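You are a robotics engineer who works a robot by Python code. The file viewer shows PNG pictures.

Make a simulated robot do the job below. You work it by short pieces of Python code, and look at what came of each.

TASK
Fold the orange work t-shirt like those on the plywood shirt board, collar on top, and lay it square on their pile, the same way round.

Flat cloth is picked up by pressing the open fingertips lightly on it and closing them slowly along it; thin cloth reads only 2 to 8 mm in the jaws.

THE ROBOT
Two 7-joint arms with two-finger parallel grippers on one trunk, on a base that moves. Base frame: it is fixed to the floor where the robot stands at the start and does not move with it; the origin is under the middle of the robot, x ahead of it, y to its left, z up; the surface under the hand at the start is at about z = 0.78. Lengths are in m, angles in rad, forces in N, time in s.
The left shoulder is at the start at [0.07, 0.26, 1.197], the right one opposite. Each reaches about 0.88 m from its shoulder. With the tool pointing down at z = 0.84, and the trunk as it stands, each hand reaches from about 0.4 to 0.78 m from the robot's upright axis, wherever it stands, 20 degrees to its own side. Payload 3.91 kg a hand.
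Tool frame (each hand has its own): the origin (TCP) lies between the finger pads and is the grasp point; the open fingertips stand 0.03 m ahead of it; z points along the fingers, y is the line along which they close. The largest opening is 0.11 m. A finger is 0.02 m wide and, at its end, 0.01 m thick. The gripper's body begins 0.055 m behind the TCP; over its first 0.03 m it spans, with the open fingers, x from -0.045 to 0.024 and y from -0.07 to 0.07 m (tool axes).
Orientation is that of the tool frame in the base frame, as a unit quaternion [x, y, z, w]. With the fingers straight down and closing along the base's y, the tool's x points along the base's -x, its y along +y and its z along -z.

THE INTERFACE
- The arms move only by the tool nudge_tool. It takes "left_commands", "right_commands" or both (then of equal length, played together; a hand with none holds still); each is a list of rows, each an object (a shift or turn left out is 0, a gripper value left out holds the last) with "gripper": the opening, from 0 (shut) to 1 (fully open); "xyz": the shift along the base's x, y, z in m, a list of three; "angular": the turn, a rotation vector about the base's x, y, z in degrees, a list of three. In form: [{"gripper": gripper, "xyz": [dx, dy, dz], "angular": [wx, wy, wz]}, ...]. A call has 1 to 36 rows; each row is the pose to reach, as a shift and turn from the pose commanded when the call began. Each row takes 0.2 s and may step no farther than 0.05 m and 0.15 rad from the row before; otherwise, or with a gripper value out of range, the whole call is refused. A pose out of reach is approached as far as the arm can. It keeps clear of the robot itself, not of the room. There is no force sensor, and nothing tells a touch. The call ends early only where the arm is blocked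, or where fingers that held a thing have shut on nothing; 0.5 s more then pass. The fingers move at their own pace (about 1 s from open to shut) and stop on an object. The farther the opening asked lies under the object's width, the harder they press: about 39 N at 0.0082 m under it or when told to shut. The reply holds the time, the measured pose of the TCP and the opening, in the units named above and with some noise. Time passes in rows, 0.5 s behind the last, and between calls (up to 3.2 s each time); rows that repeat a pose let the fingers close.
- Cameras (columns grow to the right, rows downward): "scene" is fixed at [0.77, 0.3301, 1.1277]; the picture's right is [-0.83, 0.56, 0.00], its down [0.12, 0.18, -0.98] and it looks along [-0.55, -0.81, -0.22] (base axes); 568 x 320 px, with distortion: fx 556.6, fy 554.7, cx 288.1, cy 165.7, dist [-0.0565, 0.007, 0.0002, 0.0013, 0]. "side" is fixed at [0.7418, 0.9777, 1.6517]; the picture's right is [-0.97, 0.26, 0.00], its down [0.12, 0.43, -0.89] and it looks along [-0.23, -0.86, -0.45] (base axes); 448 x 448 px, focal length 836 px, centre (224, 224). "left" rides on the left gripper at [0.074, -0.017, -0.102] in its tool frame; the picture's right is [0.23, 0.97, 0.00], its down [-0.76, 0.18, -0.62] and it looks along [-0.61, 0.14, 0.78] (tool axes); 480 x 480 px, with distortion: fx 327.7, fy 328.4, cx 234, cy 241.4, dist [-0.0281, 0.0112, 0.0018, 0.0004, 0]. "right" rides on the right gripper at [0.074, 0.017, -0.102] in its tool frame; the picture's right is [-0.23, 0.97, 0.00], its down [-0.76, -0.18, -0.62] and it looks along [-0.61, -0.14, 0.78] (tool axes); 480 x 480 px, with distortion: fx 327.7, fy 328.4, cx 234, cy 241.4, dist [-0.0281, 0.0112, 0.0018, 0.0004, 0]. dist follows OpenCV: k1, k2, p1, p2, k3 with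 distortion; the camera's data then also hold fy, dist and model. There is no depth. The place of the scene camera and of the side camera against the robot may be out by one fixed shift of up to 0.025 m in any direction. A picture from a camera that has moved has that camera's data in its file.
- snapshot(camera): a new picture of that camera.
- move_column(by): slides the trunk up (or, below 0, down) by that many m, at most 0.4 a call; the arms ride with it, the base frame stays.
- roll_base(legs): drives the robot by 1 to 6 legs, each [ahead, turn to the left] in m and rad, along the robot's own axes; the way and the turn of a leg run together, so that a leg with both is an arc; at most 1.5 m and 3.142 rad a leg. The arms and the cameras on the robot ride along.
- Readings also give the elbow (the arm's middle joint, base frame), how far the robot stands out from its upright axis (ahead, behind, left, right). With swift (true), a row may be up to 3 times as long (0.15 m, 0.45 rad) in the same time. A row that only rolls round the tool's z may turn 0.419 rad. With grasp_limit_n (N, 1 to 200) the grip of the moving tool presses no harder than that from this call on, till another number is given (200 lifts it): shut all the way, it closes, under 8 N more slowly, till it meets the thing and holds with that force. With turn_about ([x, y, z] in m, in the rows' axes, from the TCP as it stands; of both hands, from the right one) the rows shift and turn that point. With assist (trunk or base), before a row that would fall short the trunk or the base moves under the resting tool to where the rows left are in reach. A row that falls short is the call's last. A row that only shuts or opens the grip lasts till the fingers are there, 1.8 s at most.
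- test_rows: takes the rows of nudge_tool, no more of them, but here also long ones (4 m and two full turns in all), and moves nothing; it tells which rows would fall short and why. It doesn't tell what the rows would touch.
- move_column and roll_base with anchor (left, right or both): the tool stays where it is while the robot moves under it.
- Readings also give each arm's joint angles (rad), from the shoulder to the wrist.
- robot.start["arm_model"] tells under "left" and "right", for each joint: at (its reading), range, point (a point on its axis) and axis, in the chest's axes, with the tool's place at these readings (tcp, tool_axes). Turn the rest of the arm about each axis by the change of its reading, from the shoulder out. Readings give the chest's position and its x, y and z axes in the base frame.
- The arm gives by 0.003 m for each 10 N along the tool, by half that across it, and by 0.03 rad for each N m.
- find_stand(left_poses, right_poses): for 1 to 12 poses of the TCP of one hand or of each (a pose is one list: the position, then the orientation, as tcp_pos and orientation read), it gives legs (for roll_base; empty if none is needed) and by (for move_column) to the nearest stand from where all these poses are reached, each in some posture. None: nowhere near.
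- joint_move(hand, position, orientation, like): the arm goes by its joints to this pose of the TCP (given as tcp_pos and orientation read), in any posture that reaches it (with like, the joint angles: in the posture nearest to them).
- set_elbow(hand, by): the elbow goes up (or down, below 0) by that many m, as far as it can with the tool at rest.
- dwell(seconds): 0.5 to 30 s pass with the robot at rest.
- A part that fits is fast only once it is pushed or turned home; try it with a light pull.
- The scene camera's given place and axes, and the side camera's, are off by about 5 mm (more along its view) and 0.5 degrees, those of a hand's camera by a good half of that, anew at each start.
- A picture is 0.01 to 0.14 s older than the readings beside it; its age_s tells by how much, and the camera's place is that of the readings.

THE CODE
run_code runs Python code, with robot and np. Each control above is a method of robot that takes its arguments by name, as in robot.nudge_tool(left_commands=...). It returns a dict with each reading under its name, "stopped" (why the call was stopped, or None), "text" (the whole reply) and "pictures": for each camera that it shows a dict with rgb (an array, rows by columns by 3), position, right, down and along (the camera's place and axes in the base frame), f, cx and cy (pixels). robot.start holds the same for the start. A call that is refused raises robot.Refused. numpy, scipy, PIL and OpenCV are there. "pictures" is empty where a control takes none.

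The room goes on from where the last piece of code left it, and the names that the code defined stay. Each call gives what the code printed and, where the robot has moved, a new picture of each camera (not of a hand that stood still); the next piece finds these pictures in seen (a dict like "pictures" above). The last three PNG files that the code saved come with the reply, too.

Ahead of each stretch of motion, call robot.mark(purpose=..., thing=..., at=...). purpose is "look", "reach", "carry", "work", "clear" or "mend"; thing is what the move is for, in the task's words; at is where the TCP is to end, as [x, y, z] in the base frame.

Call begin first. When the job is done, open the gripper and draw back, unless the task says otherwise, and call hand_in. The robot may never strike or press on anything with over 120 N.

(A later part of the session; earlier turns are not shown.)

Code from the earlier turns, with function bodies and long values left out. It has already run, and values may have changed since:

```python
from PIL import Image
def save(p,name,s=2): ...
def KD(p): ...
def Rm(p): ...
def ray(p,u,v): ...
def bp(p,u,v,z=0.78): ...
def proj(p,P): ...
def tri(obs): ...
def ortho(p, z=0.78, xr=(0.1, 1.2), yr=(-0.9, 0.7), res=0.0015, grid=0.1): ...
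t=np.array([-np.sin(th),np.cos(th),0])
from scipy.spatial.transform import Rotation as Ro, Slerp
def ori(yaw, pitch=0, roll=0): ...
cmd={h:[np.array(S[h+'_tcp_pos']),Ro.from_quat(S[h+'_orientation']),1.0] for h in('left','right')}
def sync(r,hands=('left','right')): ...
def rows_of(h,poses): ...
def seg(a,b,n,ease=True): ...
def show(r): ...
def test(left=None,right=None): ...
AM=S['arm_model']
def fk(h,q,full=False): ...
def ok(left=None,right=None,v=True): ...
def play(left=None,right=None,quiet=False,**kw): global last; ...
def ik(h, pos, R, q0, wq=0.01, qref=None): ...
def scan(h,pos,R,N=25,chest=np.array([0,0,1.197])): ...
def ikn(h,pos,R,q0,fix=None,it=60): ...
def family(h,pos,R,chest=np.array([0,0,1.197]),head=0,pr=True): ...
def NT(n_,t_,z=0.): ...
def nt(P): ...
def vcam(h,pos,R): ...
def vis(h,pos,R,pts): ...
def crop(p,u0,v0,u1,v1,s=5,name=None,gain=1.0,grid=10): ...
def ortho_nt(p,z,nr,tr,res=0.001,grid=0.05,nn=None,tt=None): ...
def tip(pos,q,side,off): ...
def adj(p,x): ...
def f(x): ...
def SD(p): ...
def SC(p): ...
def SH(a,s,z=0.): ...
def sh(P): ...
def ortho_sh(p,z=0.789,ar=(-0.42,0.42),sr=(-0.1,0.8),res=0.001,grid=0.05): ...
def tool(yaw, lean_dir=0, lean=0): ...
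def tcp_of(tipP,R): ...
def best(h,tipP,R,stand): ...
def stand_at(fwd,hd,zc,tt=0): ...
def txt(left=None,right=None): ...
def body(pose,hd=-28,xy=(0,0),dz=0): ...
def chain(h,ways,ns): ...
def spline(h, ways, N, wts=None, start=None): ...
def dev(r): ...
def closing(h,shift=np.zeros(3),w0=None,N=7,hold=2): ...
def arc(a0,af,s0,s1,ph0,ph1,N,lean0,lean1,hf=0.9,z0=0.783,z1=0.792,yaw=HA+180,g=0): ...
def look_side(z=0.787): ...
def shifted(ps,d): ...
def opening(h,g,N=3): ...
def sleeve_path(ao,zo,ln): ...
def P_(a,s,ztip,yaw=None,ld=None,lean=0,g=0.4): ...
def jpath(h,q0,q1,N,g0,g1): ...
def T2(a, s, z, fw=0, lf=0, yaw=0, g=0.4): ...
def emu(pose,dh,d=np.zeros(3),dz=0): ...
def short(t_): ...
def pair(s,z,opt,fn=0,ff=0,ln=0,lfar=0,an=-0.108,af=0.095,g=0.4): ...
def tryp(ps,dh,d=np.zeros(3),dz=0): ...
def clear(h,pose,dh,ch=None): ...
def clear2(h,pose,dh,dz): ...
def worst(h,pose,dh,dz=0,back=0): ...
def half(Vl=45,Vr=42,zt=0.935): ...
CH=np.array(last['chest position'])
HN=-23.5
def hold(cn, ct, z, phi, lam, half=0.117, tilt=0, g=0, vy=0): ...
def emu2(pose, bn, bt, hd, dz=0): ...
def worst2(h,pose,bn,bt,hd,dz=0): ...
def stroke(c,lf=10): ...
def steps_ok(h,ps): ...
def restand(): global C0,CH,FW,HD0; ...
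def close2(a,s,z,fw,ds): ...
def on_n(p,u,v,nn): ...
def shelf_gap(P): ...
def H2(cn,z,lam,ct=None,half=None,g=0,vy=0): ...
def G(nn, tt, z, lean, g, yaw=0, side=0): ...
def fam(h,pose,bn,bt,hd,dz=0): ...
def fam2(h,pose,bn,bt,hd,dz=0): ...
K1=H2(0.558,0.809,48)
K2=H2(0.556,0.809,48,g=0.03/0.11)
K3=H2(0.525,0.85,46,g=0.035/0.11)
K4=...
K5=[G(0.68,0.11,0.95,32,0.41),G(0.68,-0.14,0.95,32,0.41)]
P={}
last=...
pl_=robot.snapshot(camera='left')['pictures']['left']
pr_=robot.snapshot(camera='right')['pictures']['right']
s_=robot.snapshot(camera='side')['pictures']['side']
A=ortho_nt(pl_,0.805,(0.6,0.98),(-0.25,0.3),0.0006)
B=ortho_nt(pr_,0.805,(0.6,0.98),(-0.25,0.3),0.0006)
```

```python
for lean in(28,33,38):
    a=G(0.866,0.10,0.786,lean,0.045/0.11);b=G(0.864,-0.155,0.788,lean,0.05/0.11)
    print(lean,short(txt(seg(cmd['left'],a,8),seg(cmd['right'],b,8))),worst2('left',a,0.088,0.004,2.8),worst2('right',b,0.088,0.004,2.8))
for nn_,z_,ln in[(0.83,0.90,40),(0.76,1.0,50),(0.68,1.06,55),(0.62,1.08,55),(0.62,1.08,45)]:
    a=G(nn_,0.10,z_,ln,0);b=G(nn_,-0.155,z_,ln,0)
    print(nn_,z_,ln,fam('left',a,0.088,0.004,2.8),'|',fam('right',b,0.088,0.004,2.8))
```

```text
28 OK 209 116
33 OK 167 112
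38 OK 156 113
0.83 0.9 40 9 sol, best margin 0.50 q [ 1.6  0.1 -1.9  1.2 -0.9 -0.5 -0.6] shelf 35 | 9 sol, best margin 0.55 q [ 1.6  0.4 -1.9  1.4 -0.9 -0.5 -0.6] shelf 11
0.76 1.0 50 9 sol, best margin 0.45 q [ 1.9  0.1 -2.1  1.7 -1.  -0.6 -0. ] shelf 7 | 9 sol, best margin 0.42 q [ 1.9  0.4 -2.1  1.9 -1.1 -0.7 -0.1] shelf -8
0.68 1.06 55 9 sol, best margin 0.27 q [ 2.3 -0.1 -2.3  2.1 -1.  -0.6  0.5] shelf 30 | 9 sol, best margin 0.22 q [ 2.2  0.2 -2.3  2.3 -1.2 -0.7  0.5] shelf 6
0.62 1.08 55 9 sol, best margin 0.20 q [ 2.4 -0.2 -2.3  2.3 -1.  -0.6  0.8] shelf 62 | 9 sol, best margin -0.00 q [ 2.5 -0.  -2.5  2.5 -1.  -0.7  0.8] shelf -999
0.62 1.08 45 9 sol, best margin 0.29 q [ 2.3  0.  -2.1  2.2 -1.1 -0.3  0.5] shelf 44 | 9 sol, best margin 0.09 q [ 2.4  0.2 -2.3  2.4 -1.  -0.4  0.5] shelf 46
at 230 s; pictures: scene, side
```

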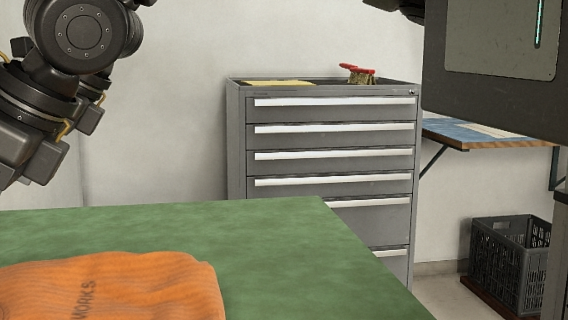

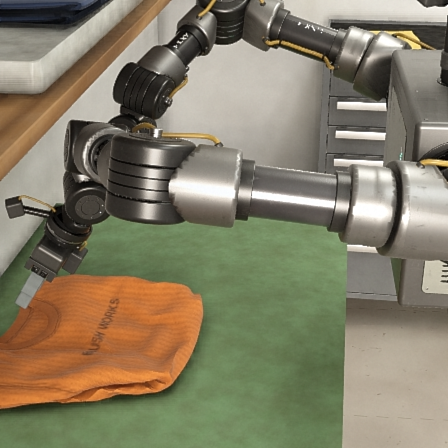

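```python
def gapnow(r=None):
    r=last if r is None else r;o=[]
    Rc_=Ro.from_matrix(np.array(r['chest axes']).T);ch_=np.array(r['chest position'])
    for h in('left','right'):
        pts=Rc_.apply(fk(h,np.array(r[h+'_joint angles']),True)[2])+ch_
        o.append((int(1000*(min([shelf_gap(pts[3]*(1-u)+pts[4]*u) for u in np.linspace(0,1,6)]+[shelf_gap(pts[5])])-0.07)),np.round(nt(pts[3]),3)))
    return o
print(gapnow())
for dz in(0,-0.1,-0.15):
  for nn_,z_,ln in[(0.866,0.786,30),(0.84,0.90,42),(0.79,0.98,52),(0.72,1.04,60),(0.68,1.06,60)]:
    a=G(nn_,0.10,z_,ln,0);b=G(nn_,-0.155,z_,ln,0)
    print(dz,nn_,z_,ln,fam('left',a,0.088,0.004,2.8,dz),'|',fam('right',b,0.088,0.004,2.8,dz))
```

```text
[(52, array([0.516, 0.318, 1.255])), (0, array([ 0.529, -0.321,  1.311]))]
0 0.866 0.786 30 5 sol, best margin 0.29 q [ 1.1 -0.1 -0.9  0.4 -0.6 -0.8 -1.9] shelf 182 | 9 sol, best margin 0.62 q [ 1.3  0.2 -1.7  0.8 -0.8 -0.3 -1. ] shelf 117
0 0.84 0.9 42 9 sol, best margin 0.52 q [ 1.5  0.1 -1.7  1.2 -0.9 -0.6 -0.7] shelf 40 | 9 sol, best margin 0.59 q [ 1.6  0.4 -1.9  1.4 -0.9 -0.6 -0.6] shelf 15
0 0.79 0.98 52 9 sol, best margin 0.47 q [ 1.8  0.1 -2.1  1.6 -0.9 -0.6 -0.2] shelf 8 | 9 sol, best margin 0.47 q [ 1.9  0.4 -2.1  1.8 -0.9 -0.7 -0.2] shelf -9
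0 0.72 1.04 60 9 sol, best margin 0.27 q [ 2.1 -0.  -2.3  2.  -1.1 -0.7  0.4] shelf 10 | 9 sol, best margin 0.27 q [ 2.1  0.3 -2.3  2.2 -1.2 -0.9  0.4] shelf -3
0 0.68 1.06 60 9 sol, best margin 0.27 q [ 2.2 -0.1 -2.3  2.1 -1.1 -0.7  0.6] shelf 22 | 9 sol, best margin 0.14 q [ 2.2  0.2 -2.3  2.3 -1.3 -0.8  0.7] shelf 11
-0.1 0.866 0.786 30 9 sol, best margin 0.35 q [ 1.3 -0.1 -0.9  0.6 -1.  -0.9 -1.5] shelf 173 | 9 sol, best margin 0.51 q [ 1.6  0.3 -1.9  1.  -1.  -0.2 -0.7] shelf 133
-0.1 0.84 0.9 42 9 sol, best margin 0.45 q [ 1.8  0.1 -1.9  1.2 -1.  -0.4 -0.5] shelf 71 | 9 sol, best margin 0.47 q [ 1.9  0.4 -2.1  1.5 -0.9 -0.3 -0.4] shelf 49
-0.1 0.79 0.98 52 9 sol, best margin 0.47 q [ 2.1  0.1 -2.1  1.6 -1.  -0.4 -0.1] shelf 50 | 9 sol, best margin 0.44 q [ 2.1  0.4 -2.1  1.8 -1.  -0.5 -0.1] shelf 33
-0.1 0.72 1.04 60 9 sol, best margin 0.33 q [ 2.3  0.1 -2.1  2.  -1.1 -0.5  0.3] shelf 55 | 9 sol, best margin 0.27 q [ 2.4  0.3 -2.3  2.2 -1.  -0.6  0.3] shelf 48
-0.1 0.68 1.06 60 9 sol, best margin 0.29 q [ 2.4  0.1 -2.1  2.1 -1.2 -0.5  0.4] shelf 61 | 9 sol, best margin 0.20 q [ 2.5  0.3 -2.3  2.3 -1.1 -0.6  0.4] shelf 63
-0.15 0.866 0.786 30 9 sol, best margin 0.34 q [ 1.4 -0.1 -0.9  0.6 -1.1 -0.9 -1.4] shelf 184 | 9 sol, best margin 0.47 q [ 1.8  0.2 -2.1  1.1 -0.9 -0.1 -0.6] shelf 147
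-0.15 0.84 0.9 42 9 sol, best margin 0.45 q [ 2.   0.  -2.1  1.3 -0.9 -0.2 -0.4] shelf 95 | 9 sol, best margin 0.47 q [ 2.   0.3 -2.1  1.5 -0.9 -0.3 -0.4] shelf 73
-0.15 0.79 0.98 52 9 sol, best margin 0.47 q [ 2.2  0.1 -2.1  1.6 -1.  -0.3 -0.1] shelf 74 | 9 sol, best margin 0.43 q [ 2.2  0.4 -2.1  1.8 -1.  -0.4 -0.2] shelf 61
-0.15 0.72 1.04 60 9 sol, best margin 0.38 q [ 2.4  0.1 -2.1  1.9 -1.1 -0.4  0.2] shelf 84 | 9 sol, best margin 0.28 q [ 2.4  0.4 -2.1  2.1 -1.2 -0.5  0.2] shelf 80
-0.15 0.68 1.06 60 9 sol, best margin 0.37 q [ 2.5  0.1 -2.1  2.1 -1.1 -0.4  0.3] shelf 96 | 9 sol, best margin 0.25 q [ 2.6  0.3 -2.3  2.3 -1.  -0.4  0.3] shelf 85
at 230 s; pictures: none, as the robot has not moved
```

```python
r=robot.move_column(by=-0.11);last=r;sync(r);restand();print(r['stopped'],gapnow())
a=G(0.866,0.10,0.785,30,0.045/0.11);b=G(0.864,-0.155,0.787,30,0.05/0.11)
a1=G(0.85,0.102,0.825,30,0.045/0.11);b1=G(0.85,-0.152,0.828,30,0.05/0.11)
pl=spline('left',[a1,a],8);pr=spline('right',[b1,b],8)
if steps_ok('left',pl) and steps_ok('right',pr) and ok(pl,pr):
    r=play(pl,pr,quiet=True);dev(r)
    if not r['short']:
        cl,cr=closing('left',N=6),closing('right',N=6)
        r=play(cl,cr,quiet=True);dev(r);print(r['stopped'])
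        pl=seg(cmd['left'],G(0.858,0.10,0.85,36,0),4);pr=seg(cmd['right'],G(0.856,-0.155,0.85,36,0),4)
        if ok(pl,pr): r=play(pl,pr,quiet=True);dev(r);print(r['stopped'],gapnow())
```

```text
stand [0.088 0.004 1.093] 2.8
None [(156, array([0.516, 0.318, 1.146])), (97, array([ 0.528, -0.32 ,  1.203]))]
every row is in reach
left dev mm [-0.6 -0.2  3.1] rot [ 0.  -0.6 -0.1] w 0.0446 tip [0.2645 0.0903 0.7883]
right dev mm [-0.6  0.2  0.5] rot [-0.   0.1 -0. ] w 0.0505 tip [0.2821 0.3444 0.7875]
left dev mm [-1.1 -1.9  3.3] rot [-0.4 -0.  -0. ] w 0.0062 tip [0.2647 0.0923 0.7884]
right dev mm [-0.1  0.7  0.6] rot [0.1 0.  0.2] w 0.0032 tip [0.2823 0.3436 0.7876]
None
every row is in reach
left dev mm [-1.1 -1.  -2. ] rot [-0.3  0.2 -0.4] w 0.0054 tip [0.2562 0.0923 0.848 ]
right dev mm [ 0.1  0.5 -1.6] rot [0.3 0.1 0.3] w 0.0032 tip [0.2744 0.3443 0.8484]
None [(169, array([0.521, 0.265, 1.13 ])), (132, array([ 0.538, -0.324,  1.165]))]
at 243 s; pictures: scene, right, left, side
```

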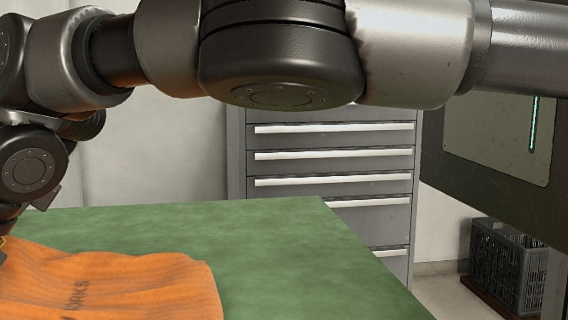

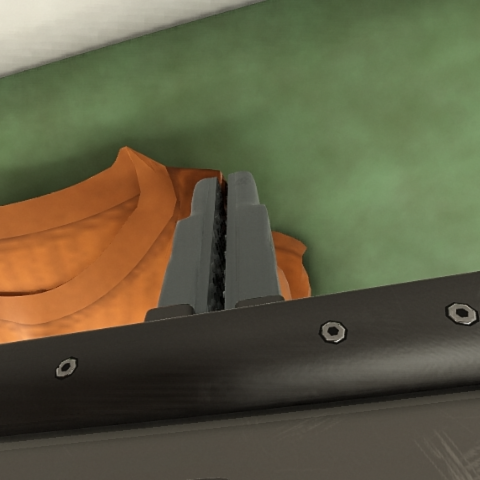

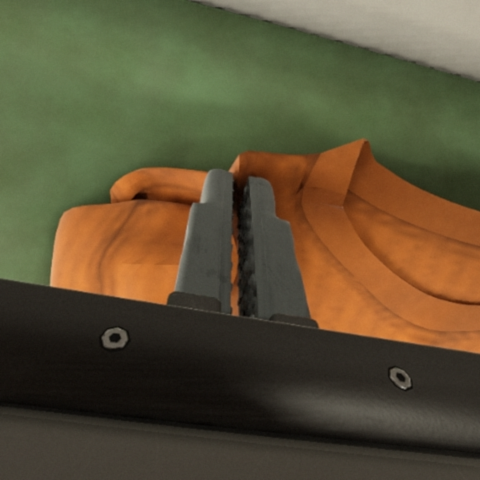

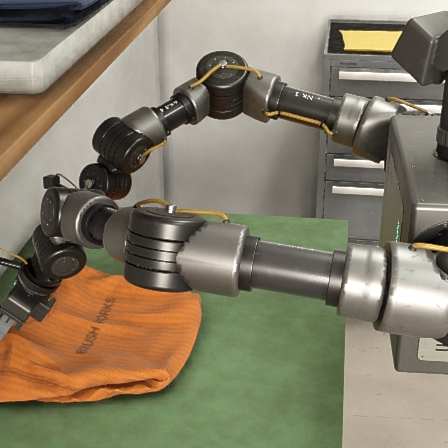

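```python
pl_=robot.snapshot(camera='left')['pictures']['left'];pr_=robot.snapshot(camera='right')['pictures']['right'];s_=robot.snapshot(camera='side')['pictures']['side']
for u,v in[(112,190),(150,168),(205,171),(65,212),(240,153)]:
    print((u,v),[np.round(nt(bp(pl_,u,v,z)),3) for z in(0.79,0.81,0.83,0.85)])
print([np.round(nt(bp(pr_,304,246,z)),3) for z in(0.79,0.81,0.83,0.85)])
crop(pl_,30,110,400,320,3,'a.png',gain=1.3);crop(s_,0,250,220,430,5,'b.png')
```

```text
(112, 190) [array([0.851, 0.165, 0.79 ]), array([0.85, 0.16, 0.81]), array([0.849, 0.155, 0.83 ]), array([0.848, 0.151, 0.85 ])]
(150, 168) [array([0.868, 0.145, 0.79 ]), array([0.865, 0.142, 0.81 ]), array([0.863, 0.139, 0.83 ]), array([0.86 , 0.136, 0.85 ])]
(205, 171) [array([0.873, 0.111, 0.79 ]), array([0.87 , 0.112, 0.81 ]), array([0.867, 0.112, 0.83 ]), array([0.864, 0.113, 0.85 ])]
(65, 212) [array([0.833, 0.189, 0.79 ]), array([0.833, 0.182, 0.81 ]), array([0.834, 0.175, 0.83 ]), array([0.835, 0.168, 0.85 ])]
(240, 153) [array([0.889, 0.092, 0.79 ]), array([0.884, 0.094, 0.81 ]), array([0.879, 0.096, 0.83 ]), array([0.875, 0.099, 0.85 ])]
[array([ 0.821, -0.184,  0.79 ]), array([ 0.823, -0.183,  0.81 ]), array([ 0.824, -0.181,  0.83 ]), array([ 0.826, -0.18 ,  0.85 ])]
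at 243 s; pictures: a.png, b.png
```

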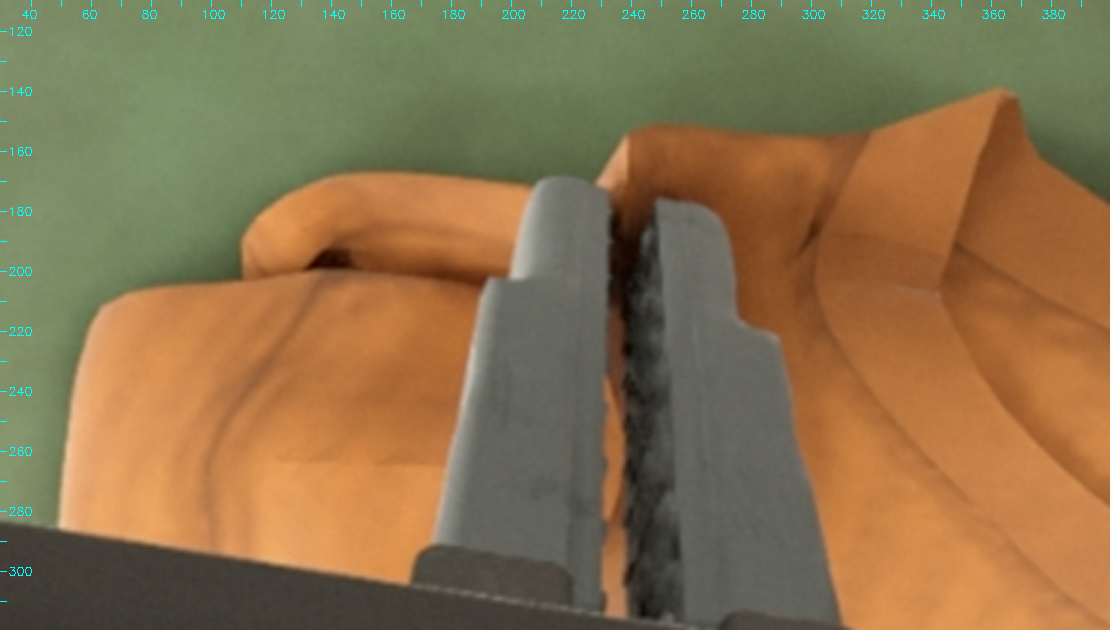

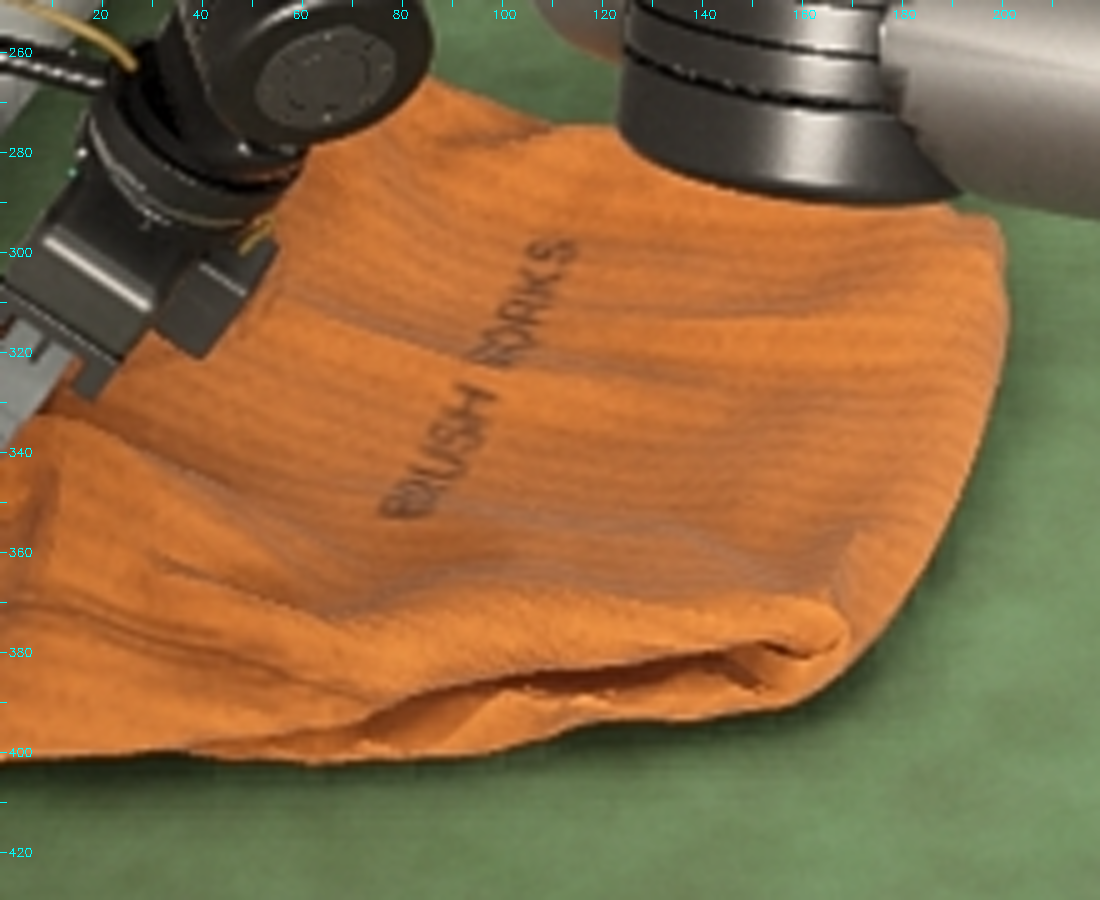

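```python
pl0=pl_
pl=seg(cmd['left'],G(0.82,0.10,0.935,46,0),5);pr=seg(cmd['right'],G(0.818,-0.155,0.935,46,0),5)
if ok(pl,pr): r=play(pl,pr,quiet=True);dev(r);print(r['stopped'],gapnow())
```

```text
every row is in reach
left dev mm [-0.4 -2.2 -2.2] rot [-0.2  0.1 -0.4] w 0.0054 tip [0.2196 0.0959 0.9328]
right dev mm [ 0.5  0.3 -0.8] rot [ 0.1  0.  -0. ] w 0.0032 tip [0.2372 0.3474 0.9341]
None [(116, array([0.509, 0.309, 1.188])), (84, array([ 0.514, -0.357,  1.222]))]
at 245 s; pictures: scene, right, left, side
```

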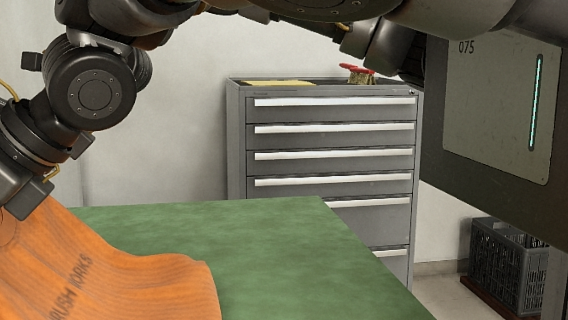

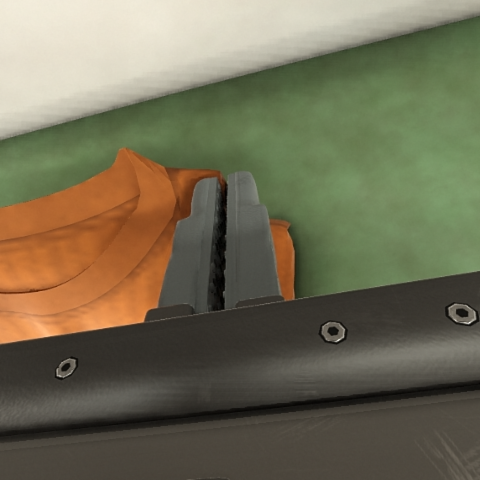

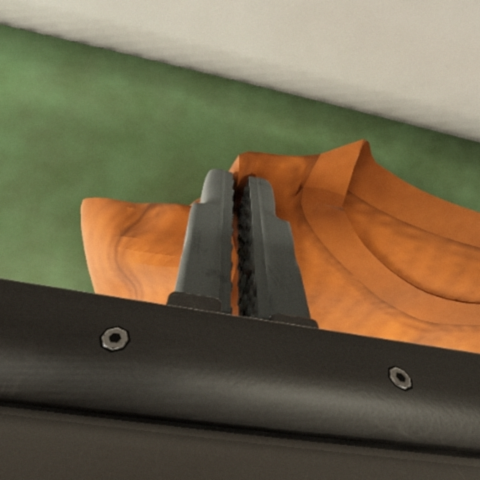

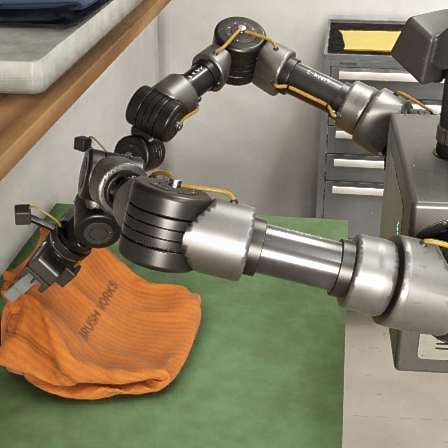

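```python
pl_=robot.snapshot(camera='left')['pictures']['left'];pr_=robot.snapshot(camera='right')['pictures']['right'];s_=robot.snapshot(camera='side')['pictures']['side']
pts=np.array([NT(0.851,0.165,0.79),NT(0.868,0.145,0.79),NT(0.80,0.165,0.79),NT(0.75,0.165,0.79),NT(0.70,0.16,0.79)])
print(np.round(proj(SD(s_),pts)),np.round(proj(pl_,pts)))
crop(s_,0,230,220,430,5,'b.png',gain=1.2);crop(pl_,30,110,400,320,3,'a.png',gain=1.3)
```

```text
[[-12. 392.]
 [-17. 383.]
 [ 18. 394.]
 [ 48. 397.]
 [ 79. 398.]] [[137. 185.]
 [163. 171.]
 [125. 243.]
 [113. 302.]
 [107. 365.]]
at 245 s; pictures: b.png, a.png
```

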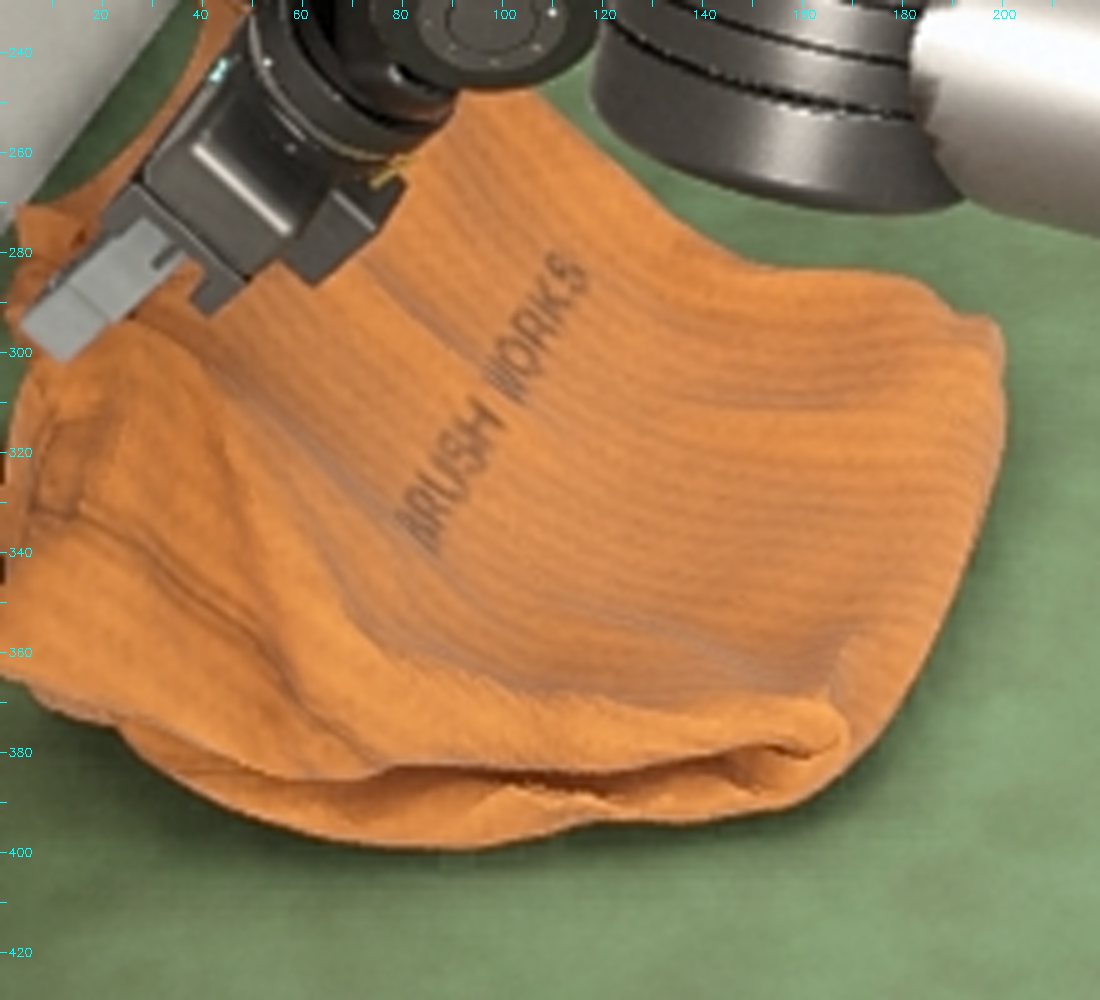

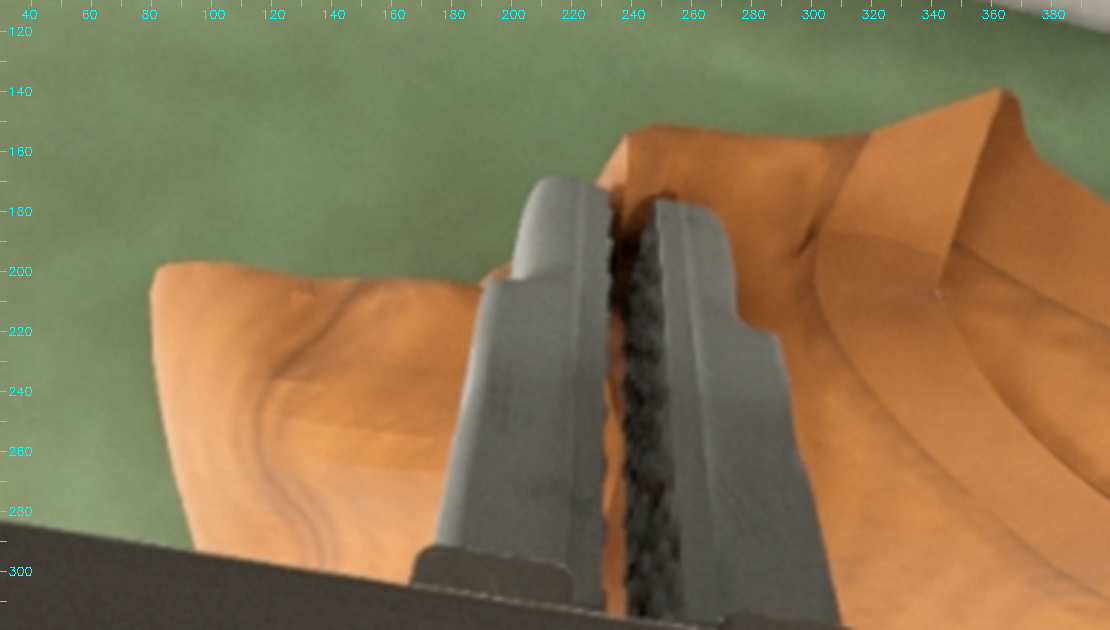

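```python
a=G(0.868,0.10,0.797,31,0);b=G(0.868,-0.155,0.805,31,0)
pl=spline('left',[G(0.856,0.10,0.86,38,0),a],8);pr=spline('right',[G(0.854,-0.155,0.862,38,0),b],8)
a2=G(0.868,0.102,0.797,31,0.05/0.11)
pl+=[a2]*3+spline('left',[G(0.866,0.11,0.83,31,0.45),G(0.85,0.14,0.875,30,0.42)],6,start=a2);pr+=[b]*9
if steps_ok('left',pl) and steps_ok('right',pr) and ok(pl,pr):
    r=play(pl,pr,quiet=True);dev(r);print(r['stopped'],gapnow())
    pl_=robot.snapshot(camera='left')['pictures']['left']
    Image.fromarray(ortho_nt(pl_,0.80,(0.72,0.96),(-0.1,0.3),0.0004)).save('a.png')
```

```text
every row is in reach
left dev mm [-0.4  0.4 -1.2] rot [-0.1 -0.2  0.1] w 0.0473 tip [0.2452 0.0512 0.8739]
right dev mm [-0.2 -0.7 -1.6] rot [-0.  -0.1  0.1] w 0.0032 tip [0.2869 0.3447 0.8034]
None [(146, array([0.518, 0.285, 1.152])), (163, array([ 0.547, -0.301,  1.132]))]
at 249 s; pictures: scene, right, left, side, a.png
```

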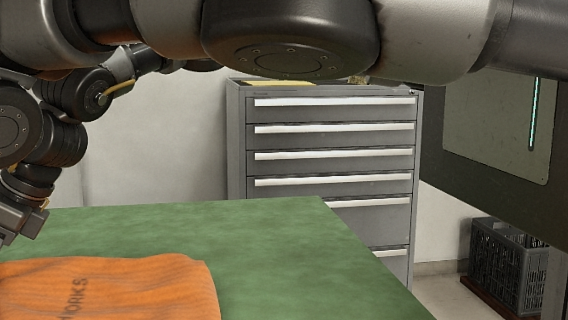

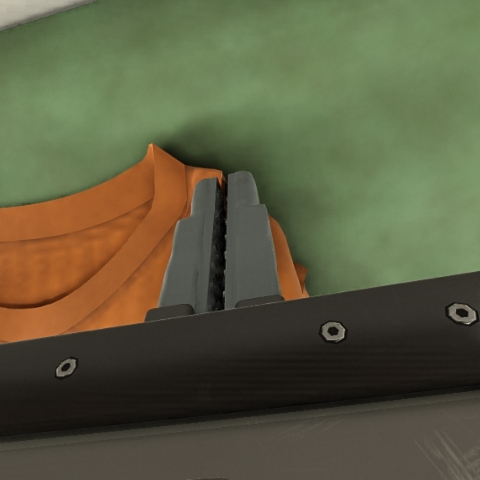

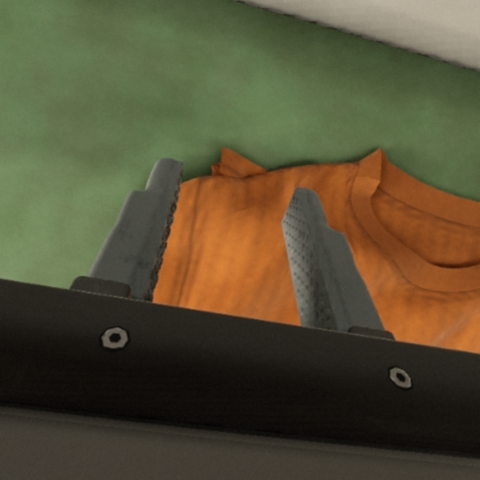

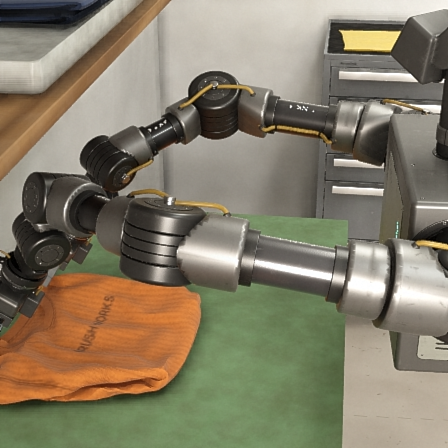

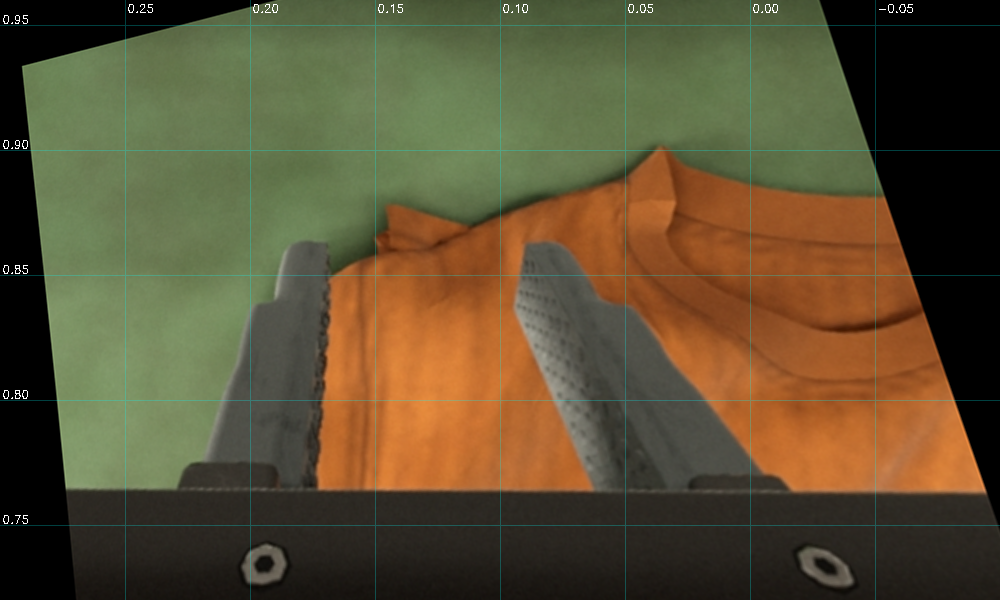

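```python
s_=robot.snapshot(camera='side')['pictures']['side']
Image.fromarray(ortho_nt(SD(s_),0.795,(0.6,0.9),(0.0,0.3),0.0004)).save('a.png')
crop(pl_,60,120,300,320,4,'b.png',gain=1.2)
for u,v in[(182,183),(150,300),(145,297)]: print(np.round(nt(bp(pl_,u,v,0.797)),3))
```

```text
[0.849 0.167 0.797]
[0.765 0.175 0.797]
[0.766 0.179 0.797]
at 249 s; pictures: a.png, b.png
```

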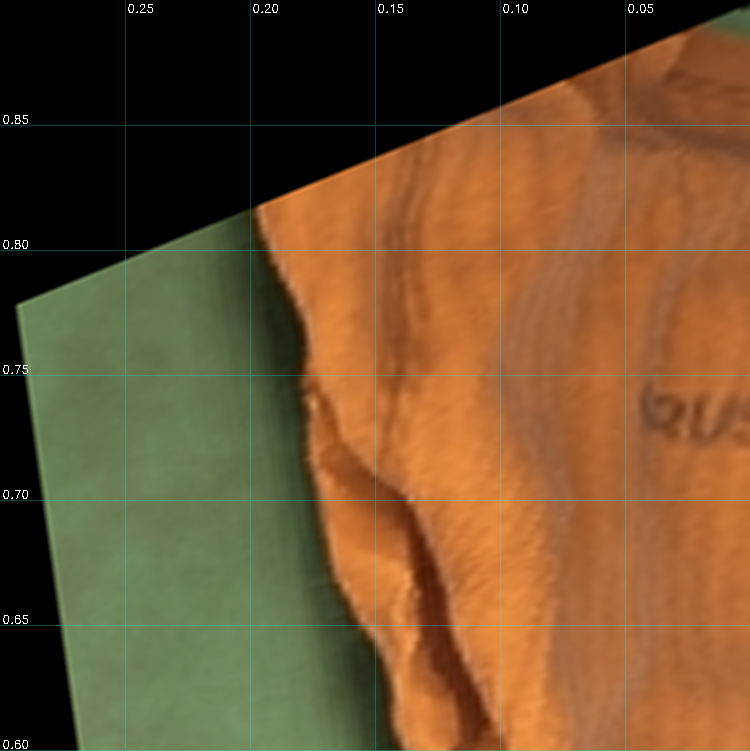

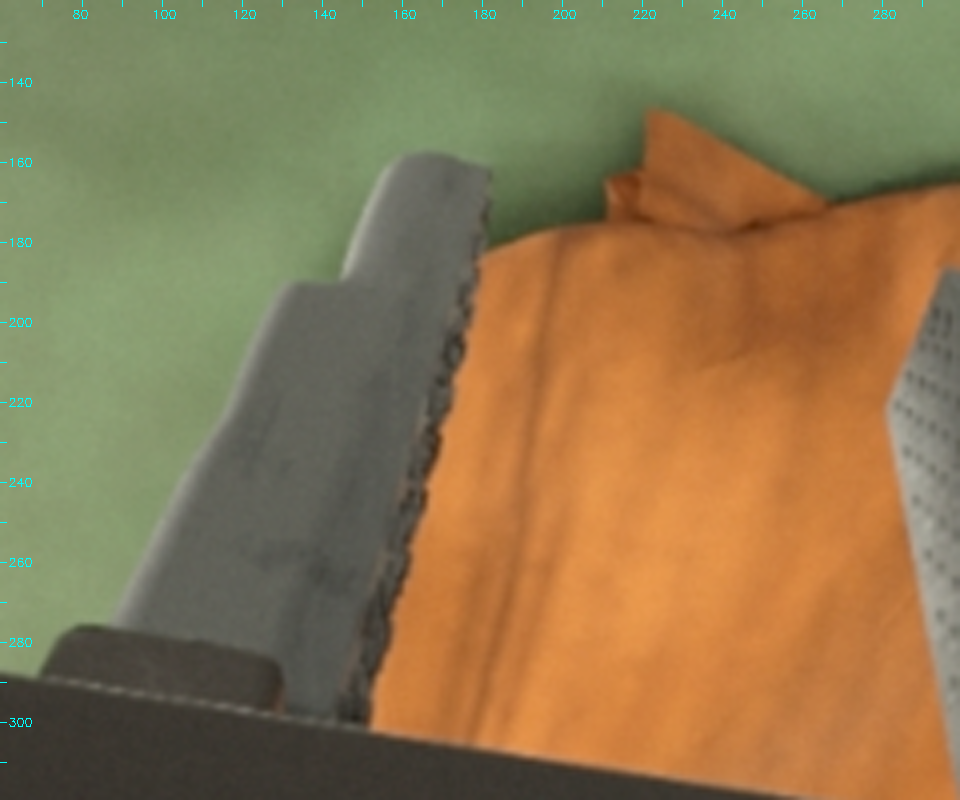

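```python
a=G(0.824,0.187,0.789,30,0.04/0.11)
pl=spline('left',[G(0.826,0.183,0.825,30,0.04/0.11),a],7)
if steps_ok('left',pl) and ok(pl):
    r=play(pl,quiet=True);dev(r)
    if not r['short']:
        r=play(closing('left',shift=t*0.005,N=5),quiet=True);dev(r);print(r['stopped'])
        pl=spline('left',[G(0.818,0.19,0.85,37,0),G(0.785,0.19,0.925,46,0)],7);pr=spline('right',[G(0.856,-0.155,0.86,37,0),G(0.818,-0.155,0.935,46,0)],7)
        if ok(pl,pr): r=play(pl,pr,quiet=True);dev(r);print(r['stopped'],gapnow())
        s_=robot.snapshot(camera='side')['pictures']['side'];crop(s_,0,230,220,430,5,'b.png',gain=1.2)
```

```text
every row is in reach
left dev mm [-0.3 -0.1  0.9] rot [0.  0.  0.2] w 0.0402 tip [0.2158 0.0067 0.7899]
right dev mm [-0.6 -0.4 -1. ] rot [-0.  -0.2  0.1] w 0.0032 tip [0.2864 0.3446 0.804 ]
left dev mm [-0.1 -0.8  0.4] rot [-0.1 -0.   0.1] w 0.003 tip [0.216  0.0022 0.7894]
right dev mm [-0.4 -0.3 -1.2] rot [-0.1 -0.1  0.1] w 0.0032 tip [0.2866 0.3445 0.8038]
None
every row is in reach
left dev mm [-1.3 -0.7 -1.4] rot [-0.1  0.1 -0. ] w 0.003 tip [0.1761 0.0079 0.9235]
right dev mm [ 0.6 -0.1 -1.4] rot [0.3 0.1 0.2] w 0.0032 tip [0.2374 0.3476 0.9335]
None [(130, array([0.486, 0.406, 1.181])), (85, array([ 0.514, -0.358,  1.22 ]))]
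at 256 s; pictures: scene, right, left, side, b.png
```

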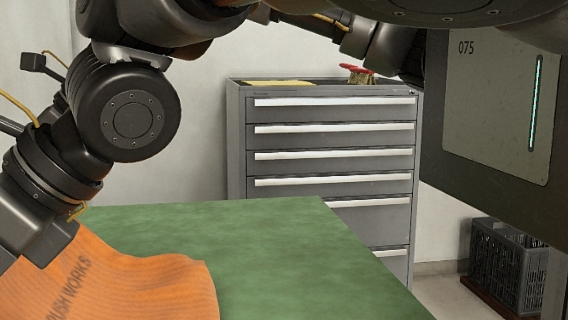

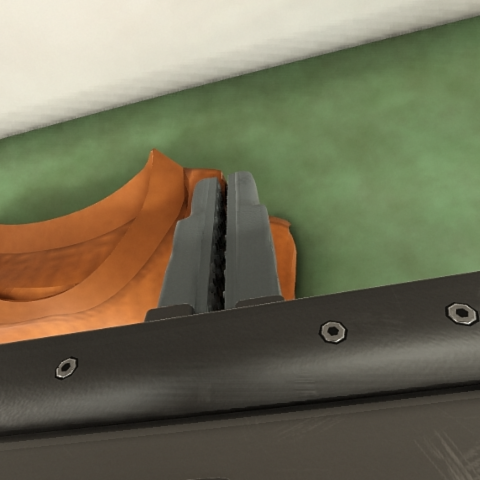

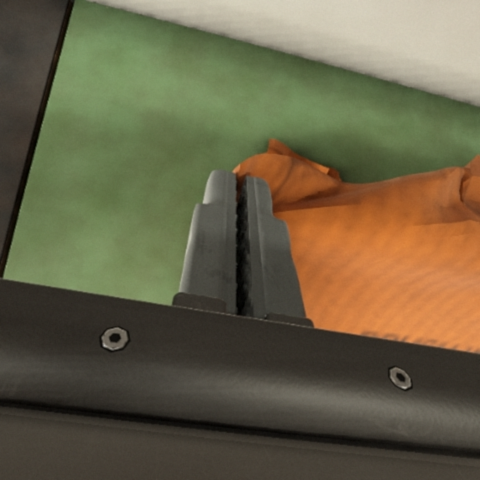

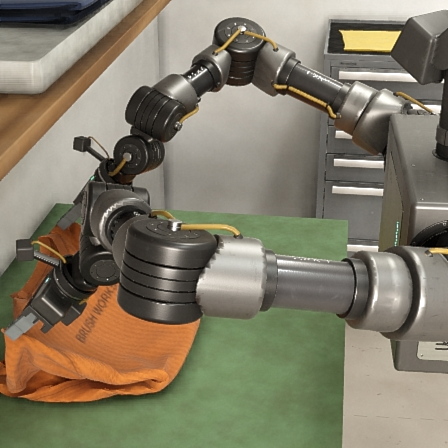

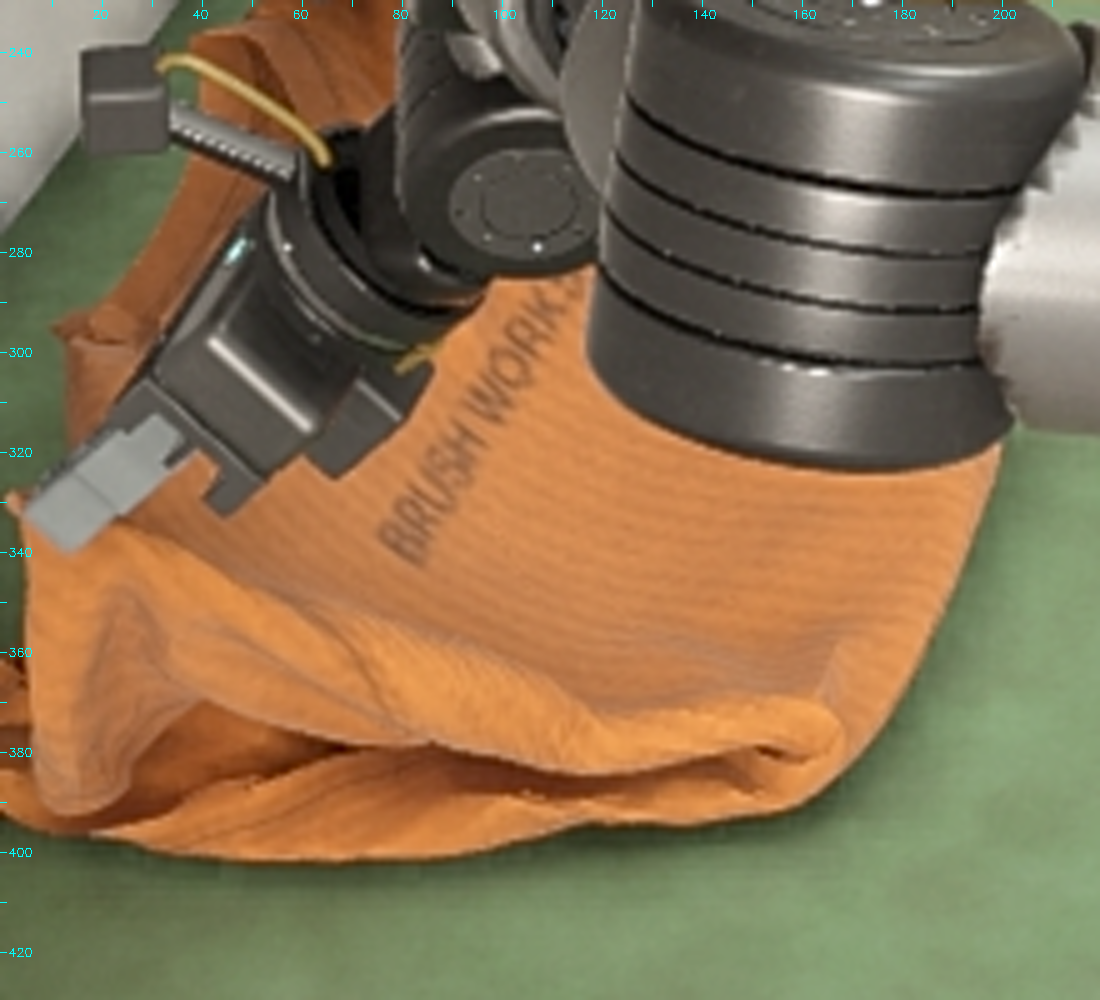

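```python
pl=spline('left',[G(0.74,0.188,0.975,53,0),G(0.695,0.185,1.0,57,0)],6);pr=spline('right',[G(0.76,-0.155,1.0,53,0),G(0.70,-0.155,1.035,57,0)],6)
for nn_,z_,ln in[(0.40,1.035,57),(0.31,0.93,42),(0.245,0.81,28),(0.235,0.77,22)]:
    print(fam2('left',G(nn_+0.02,0.185,z_,ln,0),-0.212,-0.01,2.8),'|',fam2('right',G(nn_,-0.155,z_,ln,0),-0.212,-0.01,2.8))
if steps_ok('left',pl) and steps_ok('right',pr) and ok(pl,pr):
    robot.mark(purpose='mend',thing='orange work t-shirt',at=[float(x) for x in G(0.26,0.185,0.80,25,0)[0]])
    r=play(pl,pr,quiet=True);dev(r);print(r['stopped'],gapnow())
    if not r['short']:
        r=robot.roll_base(legs=[[-0.30,0.0]]);last=r;sync(r);restand();print(r['stopped'])
        for h in('left','right'): print(h,np.round(nt(cmd[h][0]+0.03*cmd[h][1].as_matrix()[:,2]),3),r[h+'_width'])
```

```text
0.40 [ 2.3  0.4 -2.1  2.1 -1.1 -0.5  0. ] | 0.27 [ 2.4  0.2 -2.3  2.2 -1.  -0.5  0.3]
0.22 [ 2.2  0.4 -2.1  2.3 -1.2 -0.5  0.2] | 0.10 [ 2.3  0.2 -2.3  2.4 -1.  -0.5  0.6]
0.19 [ 2.   0.3 -2.3  2.3 -1.  -0.5  0.3] | 0.07 [ 2.   0.1 -2.3  2.4 -1.1 -0.5  0.7]
0.26 [ 1.8  0.4 -2.1  2.3 -1.2 -0.5  0.2] | 0.15 [ 1.9  0.2 -2.3  2.4 -1.  -0.5  0.5]
every row is in reach
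left dev mm [-1.   0.  -1.1] rot [ 0.1  0.1 -0.2] w 0.003 tip [0.0867 0.0191 0.9988]
right dev mm [ 0.7 -0.4 -1.3] rot [-0.1  0.3 -0.2] w 0.0032 tip [0.12   0.3573 1.0336]
None [(79, array([0.45 , 0.39 , 1.282])), (54, array([ 0.457, -0.352,  1.323]))]
stand [-0.218 -0.014  1.093] 3.6
None
left [0.387 0.17  1.   ] 0.003
right [ 0.395 -0.17   1.034] 0.0032
at 261 s; pictures: scene, right, left, side
```

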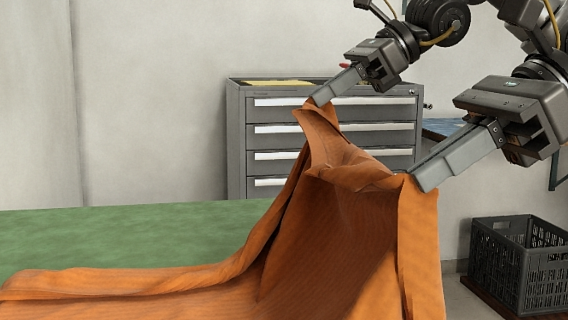

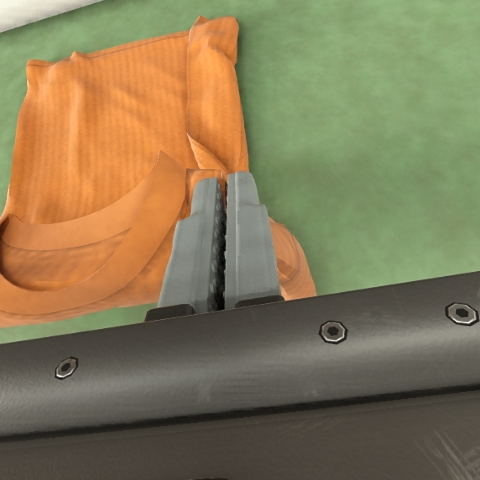

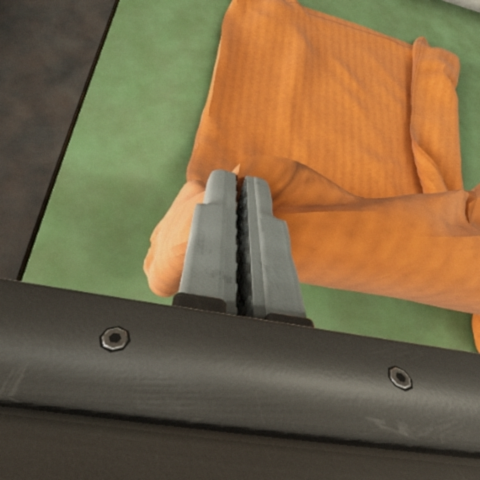

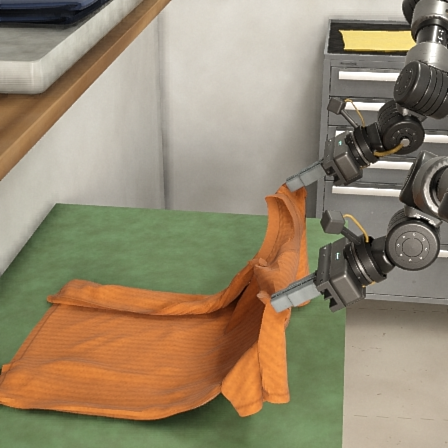

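```python
pl_=robot.snapshot(camera='left')['pictures']['left'];pr_=robot.snapshot(camera='right')['pictures']['right'];s_=robot.snapshot(camera='side')['pictures']['side'];c_=robot.snapshot(camera='scene')['pictures']['scene']
A=ortho_nt(pl_,0.787,(0.45,0.95),(-0.28,0.28),0.0009);B=ortho_nt(pr_,0.787,(0.45,0.95),(-0.28,0.28),0.0009)
Image.fromarray(np.hstack([A,B])).save('a.png')
crop(s_,0,170,330,440,3,'b.png',gain=1.2);crop(c_,0,80,480,320,2,'c.png',gain=1.3)
```

```text
at 262 s; pictures: a.png, b.png, c.png
```

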